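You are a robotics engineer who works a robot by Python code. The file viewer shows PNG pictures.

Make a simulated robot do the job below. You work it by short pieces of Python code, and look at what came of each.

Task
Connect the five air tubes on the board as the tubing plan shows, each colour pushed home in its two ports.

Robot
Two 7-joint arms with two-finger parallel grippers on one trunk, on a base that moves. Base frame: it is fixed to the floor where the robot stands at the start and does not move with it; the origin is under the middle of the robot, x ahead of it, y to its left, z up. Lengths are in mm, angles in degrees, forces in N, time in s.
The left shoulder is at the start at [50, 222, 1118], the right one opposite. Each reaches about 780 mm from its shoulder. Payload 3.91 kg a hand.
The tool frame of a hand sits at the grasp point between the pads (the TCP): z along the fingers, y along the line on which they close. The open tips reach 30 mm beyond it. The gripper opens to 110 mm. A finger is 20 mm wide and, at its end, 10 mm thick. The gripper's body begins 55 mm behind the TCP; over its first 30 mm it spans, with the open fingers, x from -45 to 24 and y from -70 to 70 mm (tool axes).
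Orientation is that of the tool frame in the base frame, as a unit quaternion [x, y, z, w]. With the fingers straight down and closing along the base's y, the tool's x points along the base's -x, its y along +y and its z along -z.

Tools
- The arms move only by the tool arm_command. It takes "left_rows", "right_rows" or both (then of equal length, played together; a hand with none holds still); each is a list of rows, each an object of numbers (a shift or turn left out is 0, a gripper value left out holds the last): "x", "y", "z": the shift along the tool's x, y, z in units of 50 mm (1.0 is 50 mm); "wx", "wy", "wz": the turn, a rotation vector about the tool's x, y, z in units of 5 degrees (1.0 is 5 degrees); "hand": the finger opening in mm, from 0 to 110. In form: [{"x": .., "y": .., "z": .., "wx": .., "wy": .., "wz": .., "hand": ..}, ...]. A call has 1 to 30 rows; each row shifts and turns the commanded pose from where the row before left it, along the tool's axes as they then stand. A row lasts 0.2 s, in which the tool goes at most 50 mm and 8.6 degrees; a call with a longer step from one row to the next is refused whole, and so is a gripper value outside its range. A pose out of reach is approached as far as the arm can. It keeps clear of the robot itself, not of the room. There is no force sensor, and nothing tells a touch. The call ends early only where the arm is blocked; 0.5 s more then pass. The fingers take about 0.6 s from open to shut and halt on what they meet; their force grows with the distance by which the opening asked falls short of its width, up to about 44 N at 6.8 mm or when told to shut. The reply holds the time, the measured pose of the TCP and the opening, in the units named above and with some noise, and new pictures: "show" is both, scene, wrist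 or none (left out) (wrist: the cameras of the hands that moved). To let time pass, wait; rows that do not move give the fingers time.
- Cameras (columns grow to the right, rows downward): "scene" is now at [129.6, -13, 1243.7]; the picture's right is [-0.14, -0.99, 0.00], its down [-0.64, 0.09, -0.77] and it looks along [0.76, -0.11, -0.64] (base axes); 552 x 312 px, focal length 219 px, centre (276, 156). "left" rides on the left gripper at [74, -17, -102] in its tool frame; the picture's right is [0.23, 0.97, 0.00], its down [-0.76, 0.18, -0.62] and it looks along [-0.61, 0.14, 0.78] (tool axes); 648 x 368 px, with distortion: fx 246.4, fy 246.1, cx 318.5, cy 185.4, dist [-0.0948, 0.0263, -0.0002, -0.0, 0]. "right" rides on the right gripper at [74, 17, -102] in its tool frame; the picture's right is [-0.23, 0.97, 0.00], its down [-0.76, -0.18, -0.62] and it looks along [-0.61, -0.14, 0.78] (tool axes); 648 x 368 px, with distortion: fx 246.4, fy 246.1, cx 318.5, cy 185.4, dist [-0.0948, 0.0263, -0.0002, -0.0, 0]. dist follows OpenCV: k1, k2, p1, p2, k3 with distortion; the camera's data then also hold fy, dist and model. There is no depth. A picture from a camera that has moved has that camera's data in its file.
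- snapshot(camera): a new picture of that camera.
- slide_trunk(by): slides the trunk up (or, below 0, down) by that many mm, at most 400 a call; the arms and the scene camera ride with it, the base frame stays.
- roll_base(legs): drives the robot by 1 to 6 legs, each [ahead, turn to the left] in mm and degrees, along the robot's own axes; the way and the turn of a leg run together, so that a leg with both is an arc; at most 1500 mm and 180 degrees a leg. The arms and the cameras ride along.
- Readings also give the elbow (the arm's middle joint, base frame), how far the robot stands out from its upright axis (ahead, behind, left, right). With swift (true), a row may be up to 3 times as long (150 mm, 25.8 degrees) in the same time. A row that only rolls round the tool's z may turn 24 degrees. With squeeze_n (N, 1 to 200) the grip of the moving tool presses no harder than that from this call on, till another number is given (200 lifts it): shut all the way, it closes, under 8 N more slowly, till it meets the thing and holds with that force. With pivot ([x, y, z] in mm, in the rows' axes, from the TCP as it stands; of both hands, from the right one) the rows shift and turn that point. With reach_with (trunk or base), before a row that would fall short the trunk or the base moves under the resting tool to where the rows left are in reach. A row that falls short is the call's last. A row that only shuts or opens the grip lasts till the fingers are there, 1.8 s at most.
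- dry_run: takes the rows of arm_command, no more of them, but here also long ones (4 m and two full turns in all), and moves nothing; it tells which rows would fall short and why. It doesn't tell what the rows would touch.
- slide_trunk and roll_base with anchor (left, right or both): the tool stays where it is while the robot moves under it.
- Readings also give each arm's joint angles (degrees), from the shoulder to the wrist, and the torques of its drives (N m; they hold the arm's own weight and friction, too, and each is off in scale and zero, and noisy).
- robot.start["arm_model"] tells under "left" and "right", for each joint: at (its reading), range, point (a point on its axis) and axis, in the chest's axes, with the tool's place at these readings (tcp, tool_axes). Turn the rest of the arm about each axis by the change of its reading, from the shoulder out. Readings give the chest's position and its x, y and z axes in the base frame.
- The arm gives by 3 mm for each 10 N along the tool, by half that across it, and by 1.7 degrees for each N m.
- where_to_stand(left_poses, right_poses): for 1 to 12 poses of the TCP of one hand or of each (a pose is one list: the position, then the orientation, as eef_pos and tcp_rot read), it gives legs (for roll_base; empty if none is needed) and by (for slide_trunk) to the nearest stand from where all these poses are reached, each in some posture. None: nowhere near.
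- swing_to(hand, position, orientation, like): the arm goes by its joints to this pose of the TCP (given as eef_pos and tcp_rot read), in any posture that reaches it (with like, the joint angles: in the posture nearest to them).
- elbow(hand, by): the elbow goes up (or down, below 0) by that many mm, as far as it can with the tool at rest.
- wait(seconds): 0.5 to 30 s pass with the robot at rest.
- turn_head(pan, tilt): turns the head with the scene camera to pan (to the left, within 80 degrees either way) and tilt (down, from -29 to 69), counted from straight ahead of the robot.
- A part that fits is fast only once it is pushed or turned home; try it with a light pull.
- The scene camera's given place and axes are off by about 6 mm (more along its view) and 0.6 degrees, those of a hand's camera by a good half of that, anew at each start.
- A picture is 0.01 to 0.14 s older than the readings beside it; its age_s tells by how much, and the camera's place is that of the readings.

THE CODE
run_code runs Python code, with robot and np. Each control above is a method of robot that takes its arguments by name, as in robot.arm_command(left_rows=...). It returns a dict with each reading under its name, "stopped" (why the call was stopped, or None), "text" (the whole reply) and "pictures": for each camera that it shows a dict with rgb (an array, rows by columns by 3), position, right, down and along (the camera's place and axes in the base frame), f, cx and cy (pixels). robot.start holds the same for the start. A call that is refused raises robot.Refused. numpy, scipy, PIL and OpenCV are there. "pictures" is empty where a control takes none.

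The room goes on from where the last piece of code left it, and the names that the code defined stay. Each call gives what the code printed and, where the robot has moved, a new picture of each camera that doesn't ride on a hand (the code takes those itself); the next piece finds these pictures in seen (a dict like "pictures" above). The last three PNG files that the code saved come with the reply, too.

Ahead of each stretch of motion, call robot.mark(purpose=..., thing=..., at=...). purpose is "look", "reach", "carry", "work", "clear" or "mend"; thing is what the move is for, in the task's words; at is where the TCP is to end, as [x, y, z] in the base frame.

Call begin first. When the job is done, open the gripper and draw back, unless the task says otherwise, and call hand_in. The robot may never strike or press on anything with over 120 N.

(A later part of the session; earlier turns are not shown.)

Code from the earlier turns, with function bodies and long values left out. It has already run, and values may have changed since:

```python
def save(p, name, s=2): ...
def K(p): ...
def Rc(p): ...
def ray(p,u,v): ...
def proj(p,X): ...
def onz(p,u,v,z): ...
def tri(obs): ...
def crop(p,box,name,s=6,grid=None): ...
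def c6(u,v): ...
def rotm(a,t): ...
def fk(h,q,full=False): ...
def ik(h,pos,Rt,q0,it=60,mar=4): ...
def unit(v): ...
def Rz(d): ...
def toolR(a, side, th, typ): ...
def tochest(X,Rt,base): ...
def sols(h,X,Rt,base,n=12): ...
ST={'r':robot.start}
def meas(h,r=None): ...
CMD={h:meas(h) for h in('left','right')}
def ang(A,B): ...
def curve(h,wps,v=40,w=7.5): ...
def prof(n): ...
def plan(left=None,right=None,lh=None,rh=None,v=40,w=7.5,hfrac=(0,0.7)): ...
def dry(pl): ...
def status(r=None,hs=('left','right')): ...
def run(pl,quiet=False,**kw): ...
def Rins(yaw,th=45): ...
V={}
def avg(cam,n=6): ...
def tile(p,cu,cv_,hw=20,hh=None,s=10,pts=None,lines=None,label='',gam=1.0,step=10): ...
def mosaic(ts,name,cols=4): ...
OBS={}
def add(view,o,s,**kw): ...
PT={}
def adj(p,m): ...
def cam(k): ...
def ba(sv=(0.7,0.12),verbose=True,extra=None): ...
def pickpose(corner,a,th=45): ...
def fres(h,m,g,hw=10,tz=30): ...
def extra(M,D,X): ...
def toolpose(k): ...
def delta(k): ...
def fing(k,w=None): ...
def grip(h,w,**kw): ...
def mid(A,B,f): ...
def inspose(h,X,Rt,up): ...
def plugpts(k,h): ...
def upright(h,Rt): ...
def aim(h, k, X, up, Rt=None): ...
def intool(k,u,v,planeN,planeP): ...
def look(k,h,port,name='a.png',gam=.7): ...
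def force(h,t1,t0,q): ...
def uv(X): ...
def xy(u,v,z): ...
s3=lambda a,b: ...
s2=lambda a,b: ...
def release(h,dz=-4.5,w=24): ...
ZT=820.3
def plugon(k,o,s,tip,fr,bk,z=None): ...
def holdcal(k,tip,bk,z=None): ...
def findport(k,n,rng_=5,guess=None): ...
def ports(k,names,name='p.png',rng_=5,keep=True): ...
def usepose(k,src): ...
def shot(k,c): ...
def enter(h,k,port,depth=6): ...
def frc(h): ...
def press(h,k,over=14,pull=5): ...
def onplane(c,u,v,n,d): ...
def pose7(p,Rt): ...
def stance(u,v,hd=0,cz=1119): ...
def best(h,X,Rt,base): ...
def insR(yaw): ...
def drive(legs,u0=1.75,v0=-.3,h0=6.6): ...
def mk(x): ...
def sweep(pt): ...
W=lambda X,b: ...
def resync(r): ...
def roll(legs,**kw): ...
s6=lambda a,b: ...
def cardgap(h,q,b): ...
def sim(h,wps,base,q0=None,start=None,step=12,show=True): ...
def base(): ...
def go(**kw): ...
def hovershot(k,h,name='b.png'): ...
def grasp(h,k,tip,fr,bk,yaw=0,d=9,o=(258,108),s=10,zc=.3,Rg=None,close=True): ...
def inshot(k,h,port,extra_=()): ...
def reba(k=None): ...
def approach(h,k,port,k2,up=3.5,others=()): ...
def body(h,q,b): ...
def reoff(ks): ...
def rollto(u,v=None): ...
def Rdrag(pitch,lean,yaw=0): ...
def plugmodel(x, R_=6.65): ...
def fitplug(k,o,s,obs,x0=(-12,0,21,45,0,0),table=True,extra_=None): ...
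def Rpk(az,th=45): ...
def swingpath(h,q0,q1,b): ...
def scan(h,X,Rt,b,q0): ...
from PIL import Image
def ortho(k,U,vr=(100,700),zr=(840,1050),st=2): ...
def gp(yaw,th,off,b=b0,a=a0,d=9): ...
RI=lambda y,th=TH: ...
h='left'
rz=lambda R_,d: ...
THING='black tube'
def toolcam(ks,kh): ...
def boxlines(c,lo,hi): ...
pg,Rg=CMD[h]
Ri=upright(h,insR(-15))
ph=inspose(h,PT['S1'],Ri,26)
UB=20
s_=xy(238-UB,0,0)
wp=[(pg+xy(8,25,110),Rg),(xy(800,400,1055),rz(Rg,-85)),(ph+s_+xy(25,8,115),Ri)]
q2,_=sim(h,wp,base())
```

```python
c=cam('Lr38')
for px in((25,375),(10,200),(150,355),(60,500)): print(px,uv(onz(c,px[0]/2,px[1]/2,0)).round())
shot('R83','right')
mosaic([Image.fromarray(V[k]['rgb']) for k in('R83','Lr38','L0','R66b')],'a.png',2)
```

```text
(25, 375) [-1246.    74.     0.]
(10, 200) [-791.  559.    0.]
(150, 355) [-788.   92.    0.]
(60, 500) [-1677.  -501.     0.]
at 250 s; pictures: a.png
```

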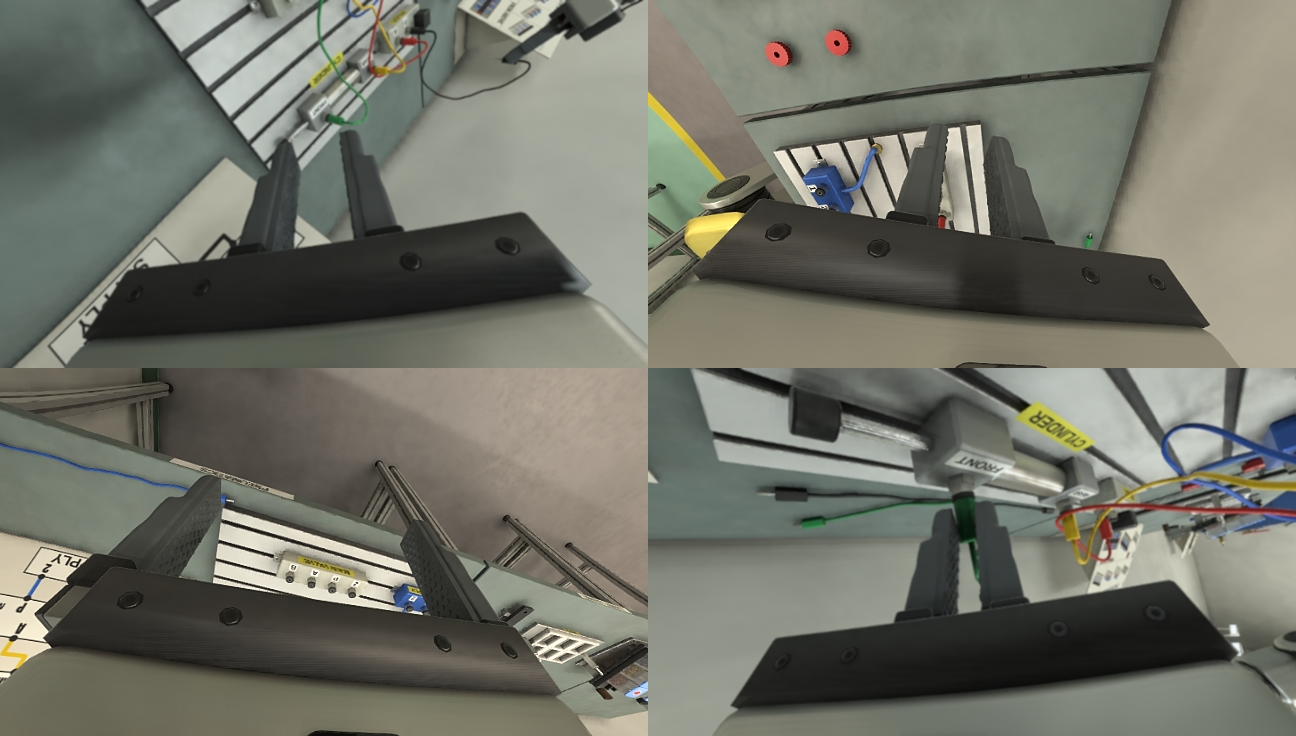

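```python
ks=rollto(UB);print(ks)
Ri=upright(h,insR(-15));ph=inspose(h,PT['S1'],Ri,26)
print(uv(CMD[h][0]).round(),uv(ph).round())
go(left=[(ph+xy(3,2,35),Ri),(ph,Ri)],v=30)
inshot('L84',h,'S1')
```

```text
left [ 573.6  463.3 1069.5] err [-0.2 -0.8  1.1] rot [0.37 0.13 0.6 ] w 11.7 q [131, 59, -121, 119, 76, -54, 50] elb [285, 746, 1220]
right [ 329.     1.8 1070.7] err [0.9 1.  0.7] rot [0.48 0.22 0.2 ] w 25.8 q [129, 99, -105, 129, -51, 76, -132] elb [24, -220, 1092]
t 252.4 chest [53.5, 298.6, 1115.3] base [49.3, 297.5, -6.3] stopped None
base uv [ 18.8 302.8   0. ] heading rel 0.3
offset [0.3 0.8 0. ] yaw 0.37
['Lr41', 'Rr41']
[ 515.  528. 1068.] [492. 521. 953.]
6 rows: every row is in reach
left [549.9 458.7 954.2] err [ 1.1 -2.1  0.8] rot [ 0.37 -0.01  0.13] w 11.6 q [115, 62, -124, 127, 48, -49, 68] elb [301, 751, 1170]
t 254.7 chest [53.1, 298.6, 1115.2] base [52.8, 297.0, -6.3] stopped None
S1 [328.8  68.3] score 55.7 d [ 1.1 -0.3]
at 255 s; pictures: scene, a.png, b.png, p.png
```

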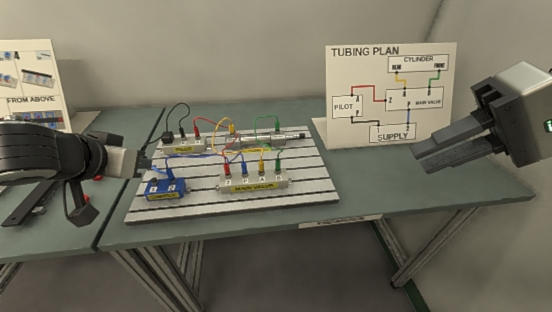

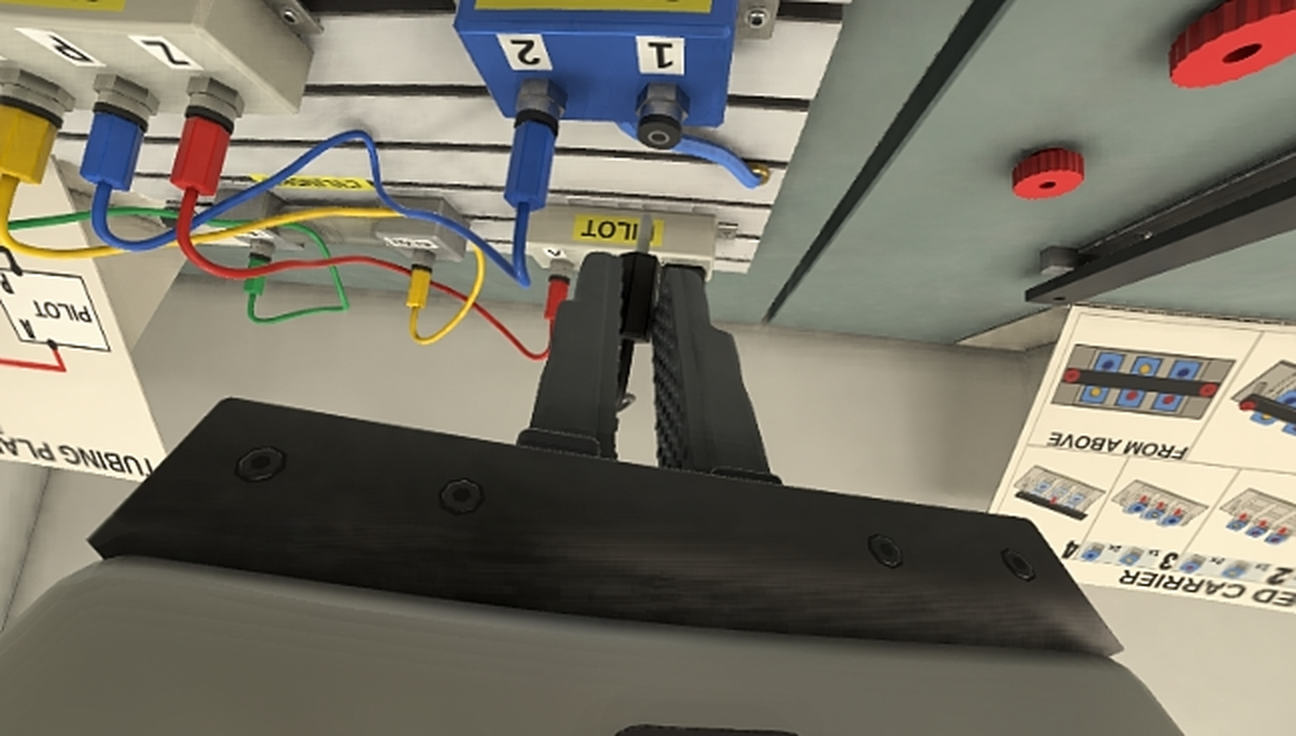

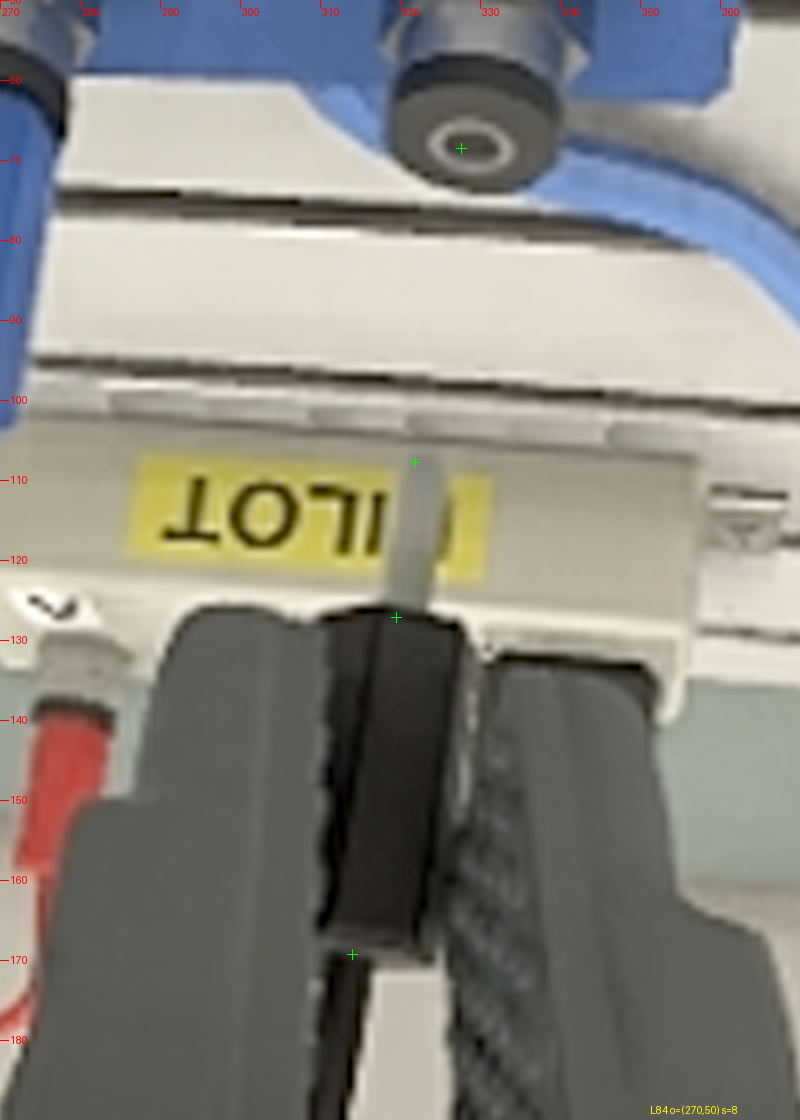

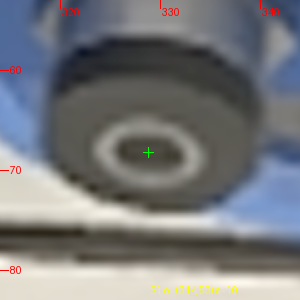

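```python
holdcal('L82g',(323.0,107.7),(314.2,168.5),z=ZT+5.4)
OBS[('L84','S1')]=(328.8,68.3);V['L84']['sv']=(1.0,.25);reba('L84')
approach(h,'L84','S1','L85')
```

```text
TIP [15.26 -0.44 49.96] back [-11.78   0.34  22.98] len 38.2 [ 0.708 -0.02   0.706]
L84 [-0.39  0.09  0.06 -0.02 -0.06 -0.03]
3 rows: every row is in reach
left [550.1 461.3 932.6] err [ 1.8 -0.9  2. ] rot [ 0.31 -0.01  0.06] w 11.6 q [110, 62, -124, 126, 43, -47, 70] elb [301, 753, 1161]
t 255.7 chest [53.1, 298.7, 1115.2] base [52.8, 297.0, -6.3] stopped None
tip - port [0.1 1.4 3.8] torques [8.31, -3.76, 8.25, -0.42, -0.65, 0.39, 0.05]
S1 [322.7 100.1] score 46.4 d [ 1.2 -1.6]
L85 [-0.47  0.64  0.21 -0.05 -0.03 -0.01]
tip-port [0.41 0.81 4.72]
at 256 s; pictures: scene, b.png, p.png
```

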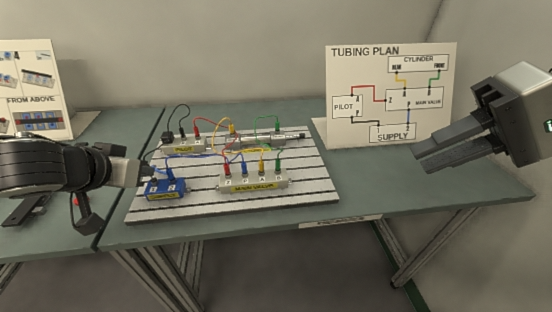

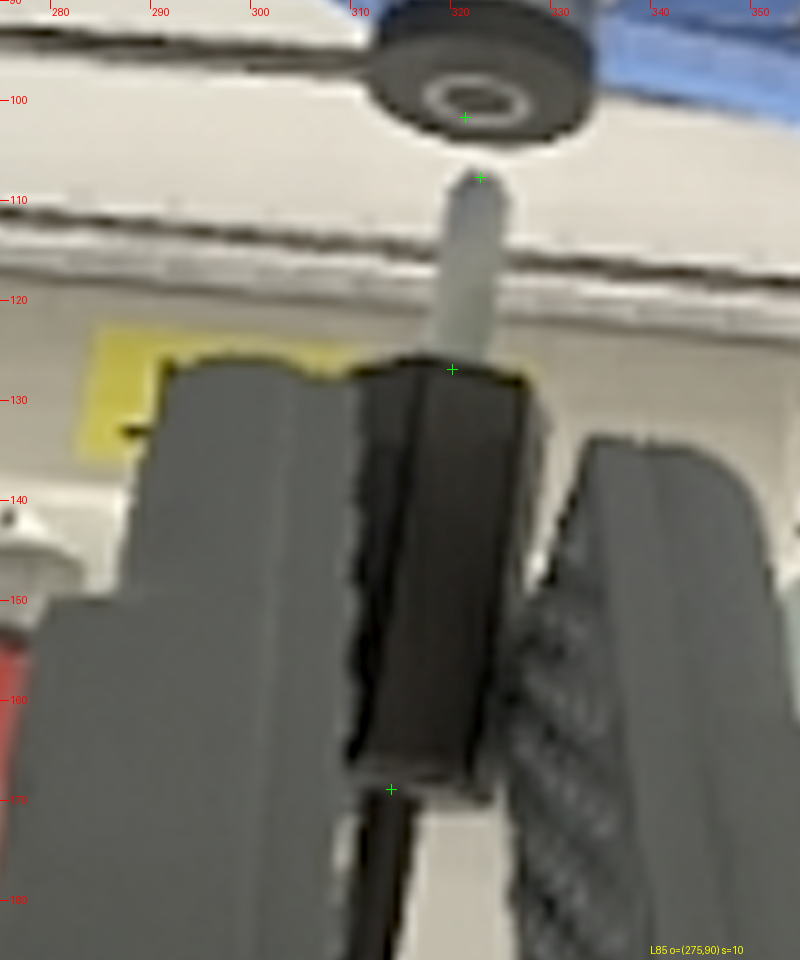

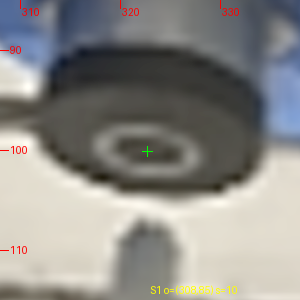

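```python
enter(h,'L85','S1');look('L86',h,'S1','b.png');print(frc(h))
```

```text
tip-port [0.41 0.81 4.72]
left [549.3 460.1 923.1] err [ 1.4 -1.3  3.2] rot [ 0.31 -0.27 -0.04] w 11.6 q [108, 62, -124, 126, 40, -47, 72] elb [303, 749, 1153]
t 256.7 chest [52.5, 298.9, 1115.7] base [52.8, 297.0, -6.3] stopped None
tip - port [-0.1  0.  -6.1] torques [7.18, -3.49, 6.68, -0.11, -0.24, 0.34, 0.03]
[ 1.7 -0.8  2.1]
at 257 s; pictures: scene, b.png
```

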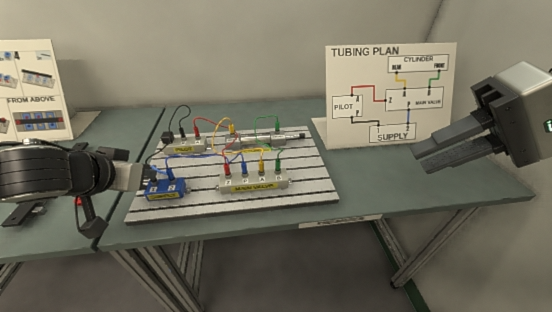

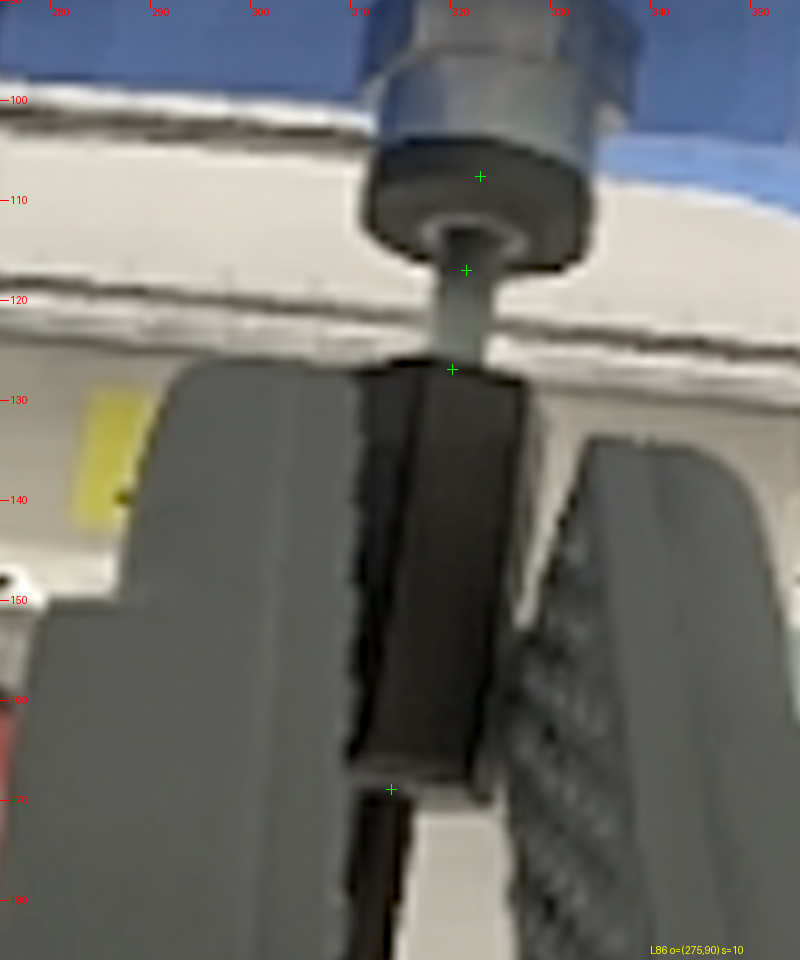

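```python
press(h,'L87',over=12,pull=5)
```

```text
left [549.2 460.2 914. ] err [ 1.3 -1.2 14.1] rot [-0.04 -1.62  0.14] w 11.6 q [105, 62, -124, 126, 35, -46, 74] elb [306, 750, 1149]
t 257.8 chest [51.3, 298.3, 1116.3] base [52.8, 297.1, -6.3] stopped None
press force [ 5.5 -1.  18.5]
left [549.  461.4 915.2] err [ 1.1 -0.  -1.7] rot [0.29 0.1  0.16] w 11.6 q [106, 62, -124, 125, 39, -47, 72] elb [304, 750, 1148]
t 258.8 chest [53.5, 297.7, 1114.8] base [52.9, 296.9, -6.3] stopped None
pull force [  7.8  -4.3 -10.1]
at 259 s; pictures: scene, a.png
```

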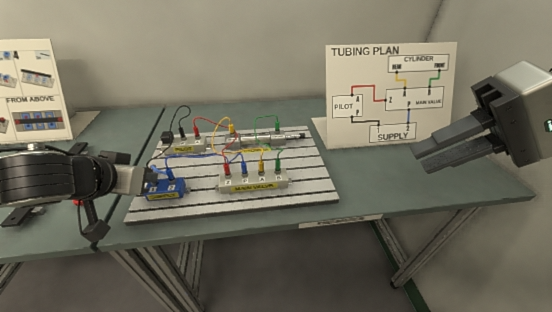

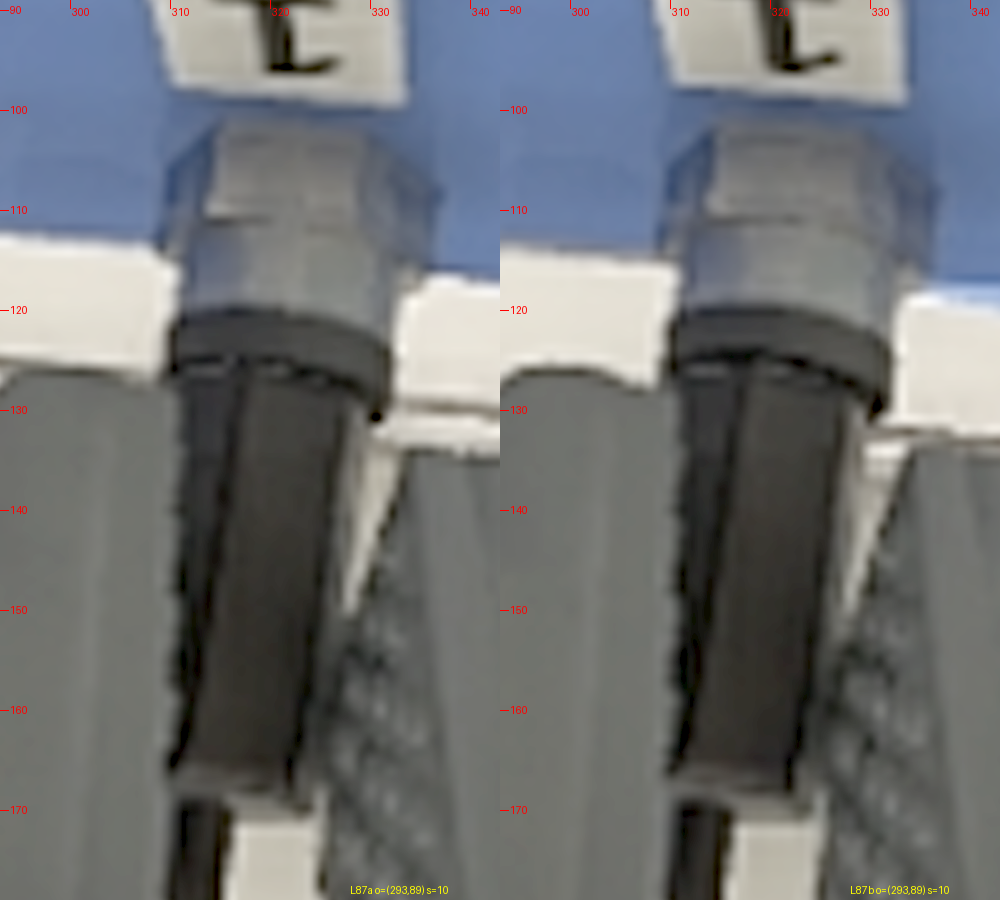

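```python
p0,R0=CMD[h];pe=xy(430,545,1020)
robot.mark(purpose='clear',thing=THING,at=pe.tolist())
release(h,dz=-4.5,w=22)
p1=CMD[h][0]-R0[:,2]*38+[0,0,14]
Re=upright(h,insR(-32))
sim(h,[(p1,R0),(pe,Re)],base())
go(left=[(p1,R0),(pe,Re)],lh=60,v=28,hfrac=(.6,.9))
shot('L88',h);shot('S88','scene');shot('R88','right')
save(V['L88'],'a.png');tile(V['S88'],235,150,125,80,6).save('b.png');save(V['R88'],'p.png')
```

```text
left [465. 528. 953.] [114, 69, -123, 133, 47, -51, 66] worst 0.1 elb [ 183.  796. 1155.] card 460
left [ 430.  545. 1020.] [128, 84, -120, 134, 81, -50, 22] worst 0.0 elb [ 111.  819. 1139.] card 484
6 rows: every row is in reach
left [ 491.3  491.  1022.2] err [ 1.5 -1.   2.2] rot [ 0.41 -0.19  0.04] w 59.6 q [126, 83, -118, 134, 80, -51, 23] elb [208, 798, 1141]
t 261.1 chest [52.6, 297.9, 1115.4] base [52.8, 297.0, -6.3] stopped None
at 261 s; pictures: scene, a.png, b.png, p.png
```

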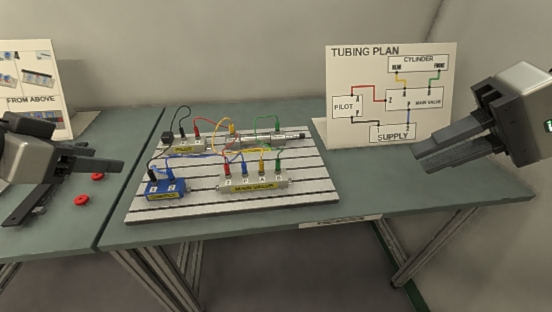

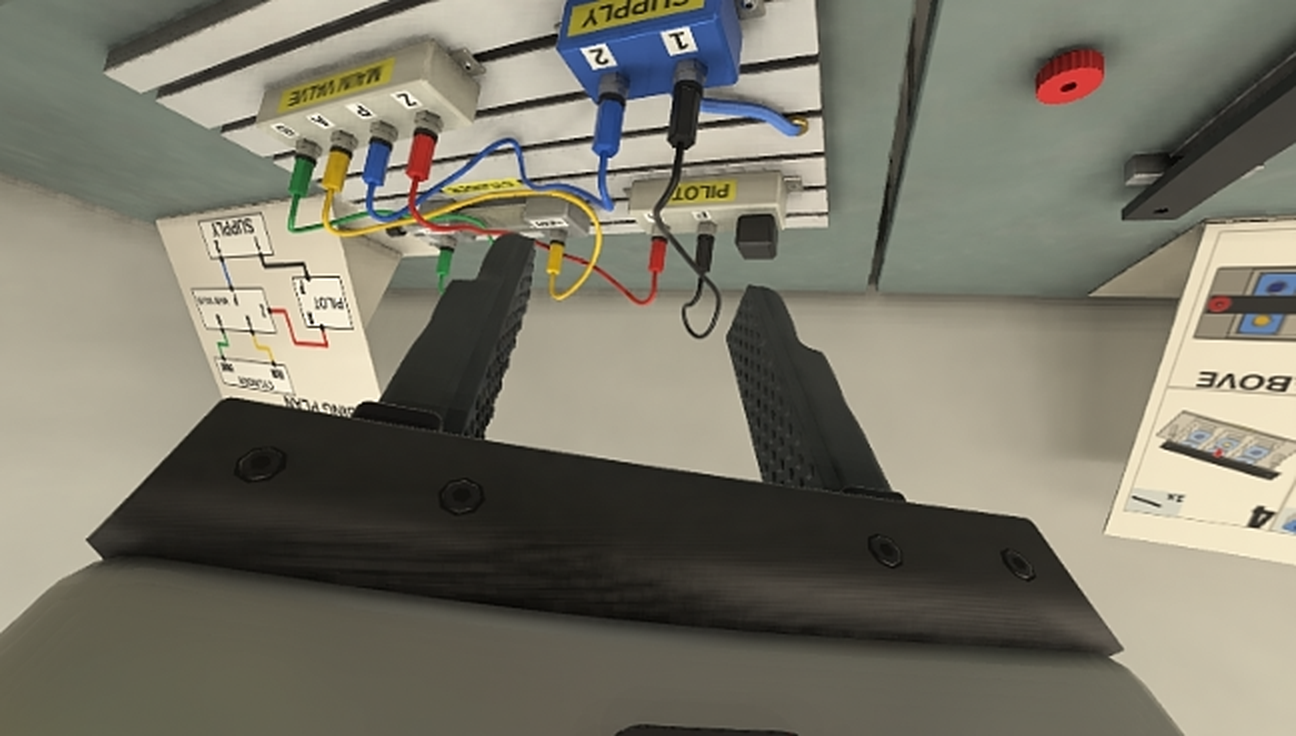

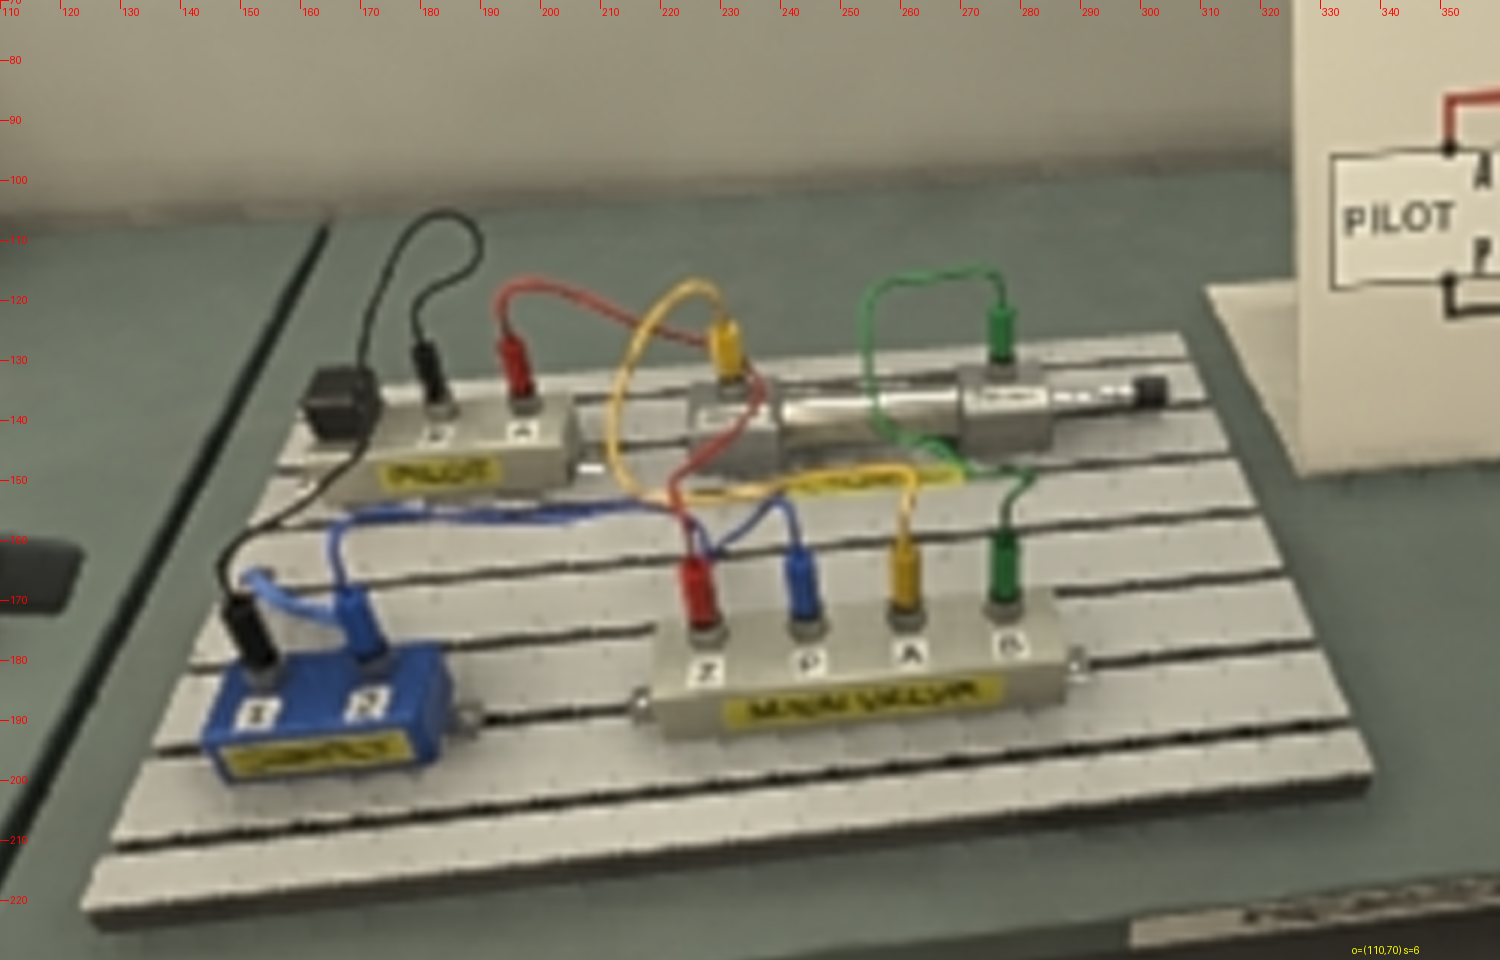

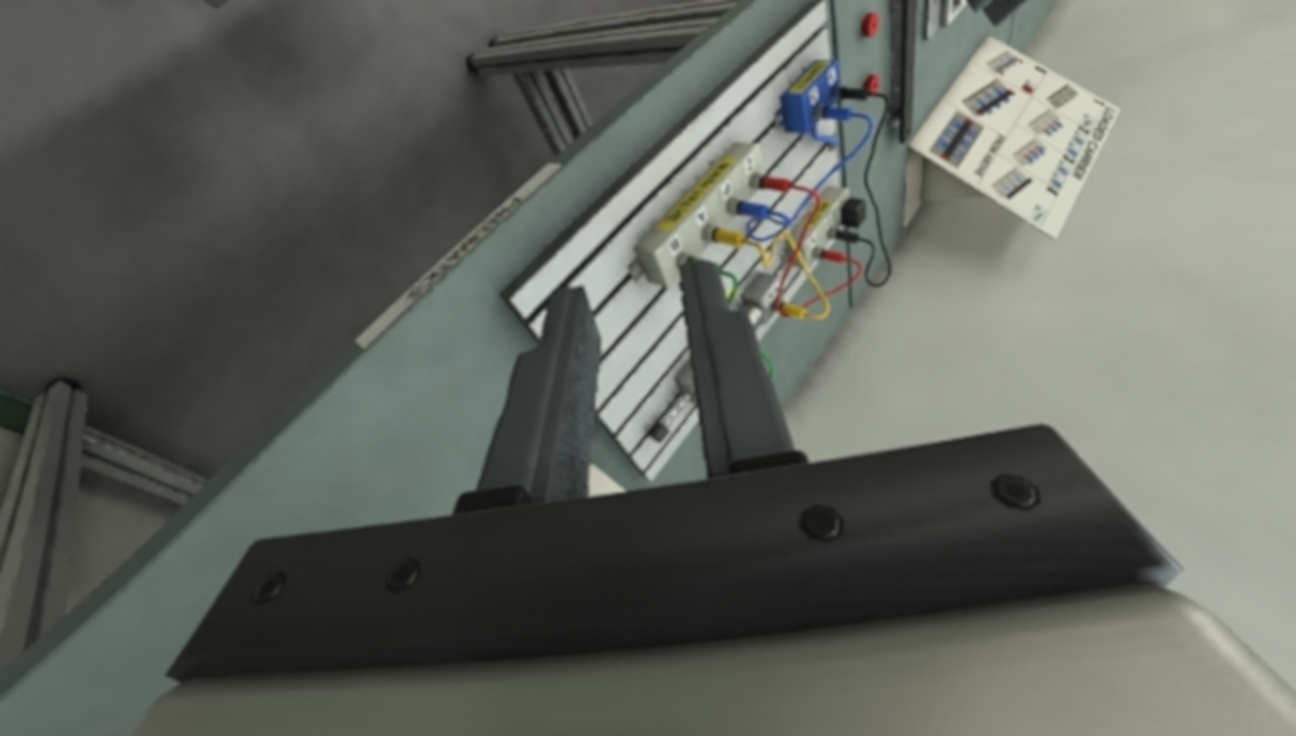

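```python
ts=[]
for n,k in(('S1','L88'),('S2','L88'),('Z','L88'),('P','L88'),('A','L88'),('B','L88'),('pP','L81'),('pA','L81'),('REAR','L81'),('FRONT','L81')):
    px=proj(cam(k),[PT[n],PT[n]+[0,0,24]]);ce=px.mean(0)
    ts.append(tile(V[k],ce[0],ce[1]-4,20,32,7,pts=px,gam=.6,label=n).rotate(180))
mosaic(ts,'a.png',5)
Image.fromarray(V['Lr39']['rgb'][:210,50:270]).rotate(180).resize((880,840),Image.LANCZOS).save('b.png')
print(ST['r']['left_gripper_width'],ST['r']['right_gripper_width'])
```

```text
59.6 25.8
at 261 s; pictures: a.png, b.png
```

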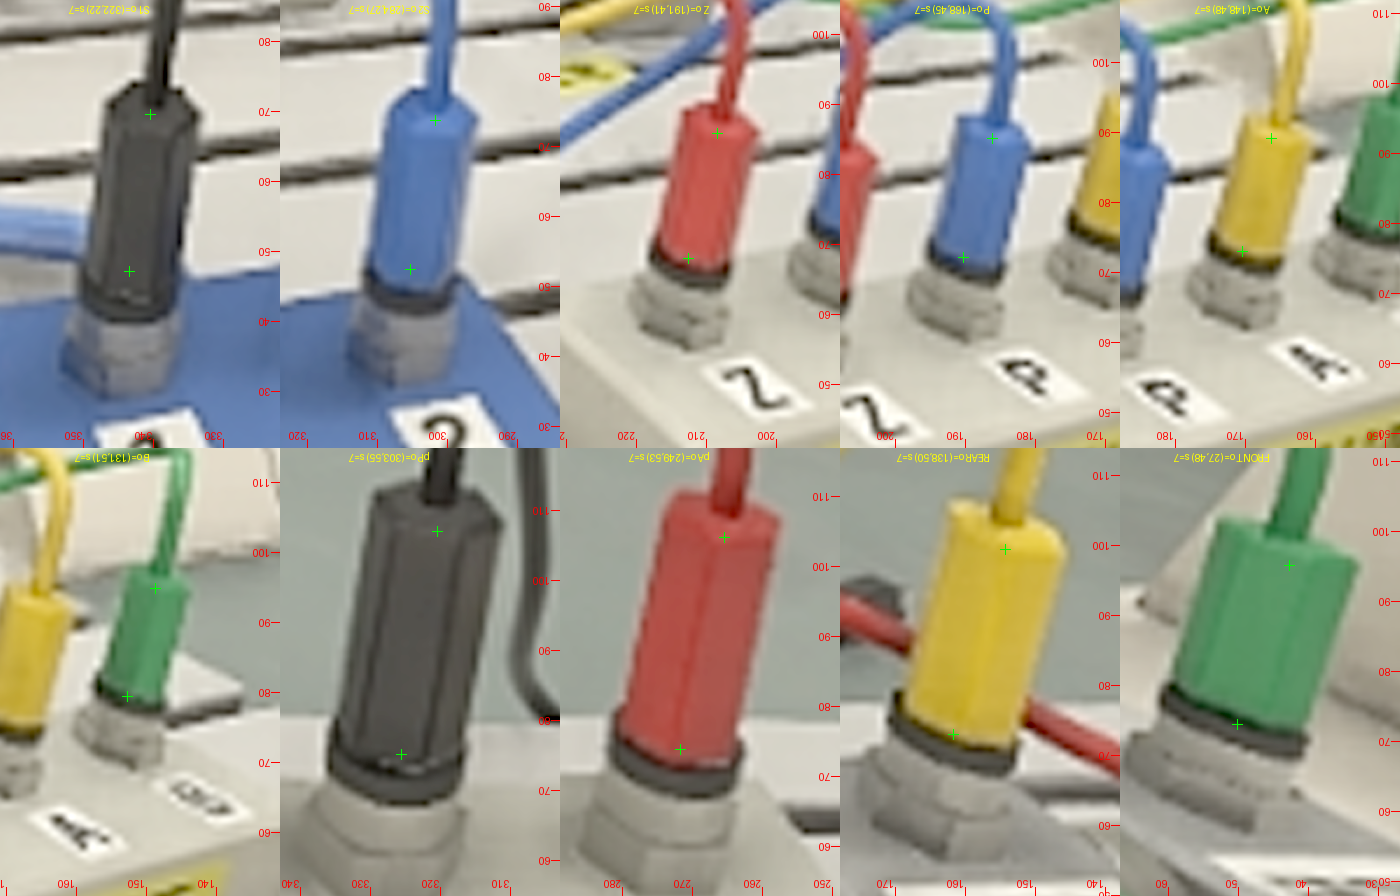

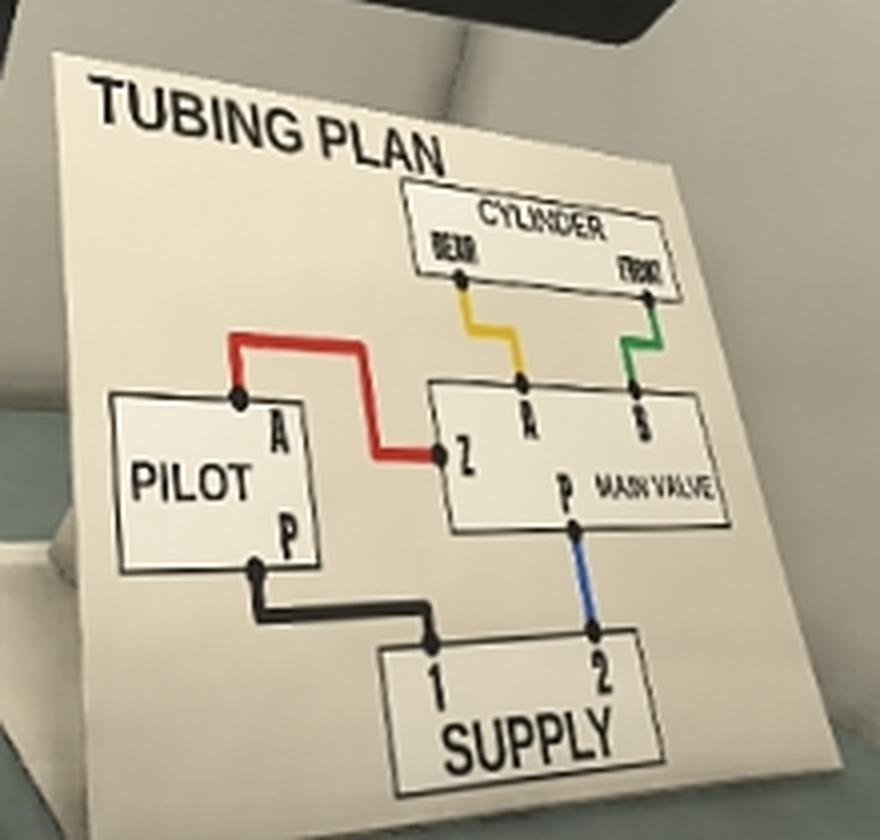

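Request:
hand_in()

```text
Handed in.
```

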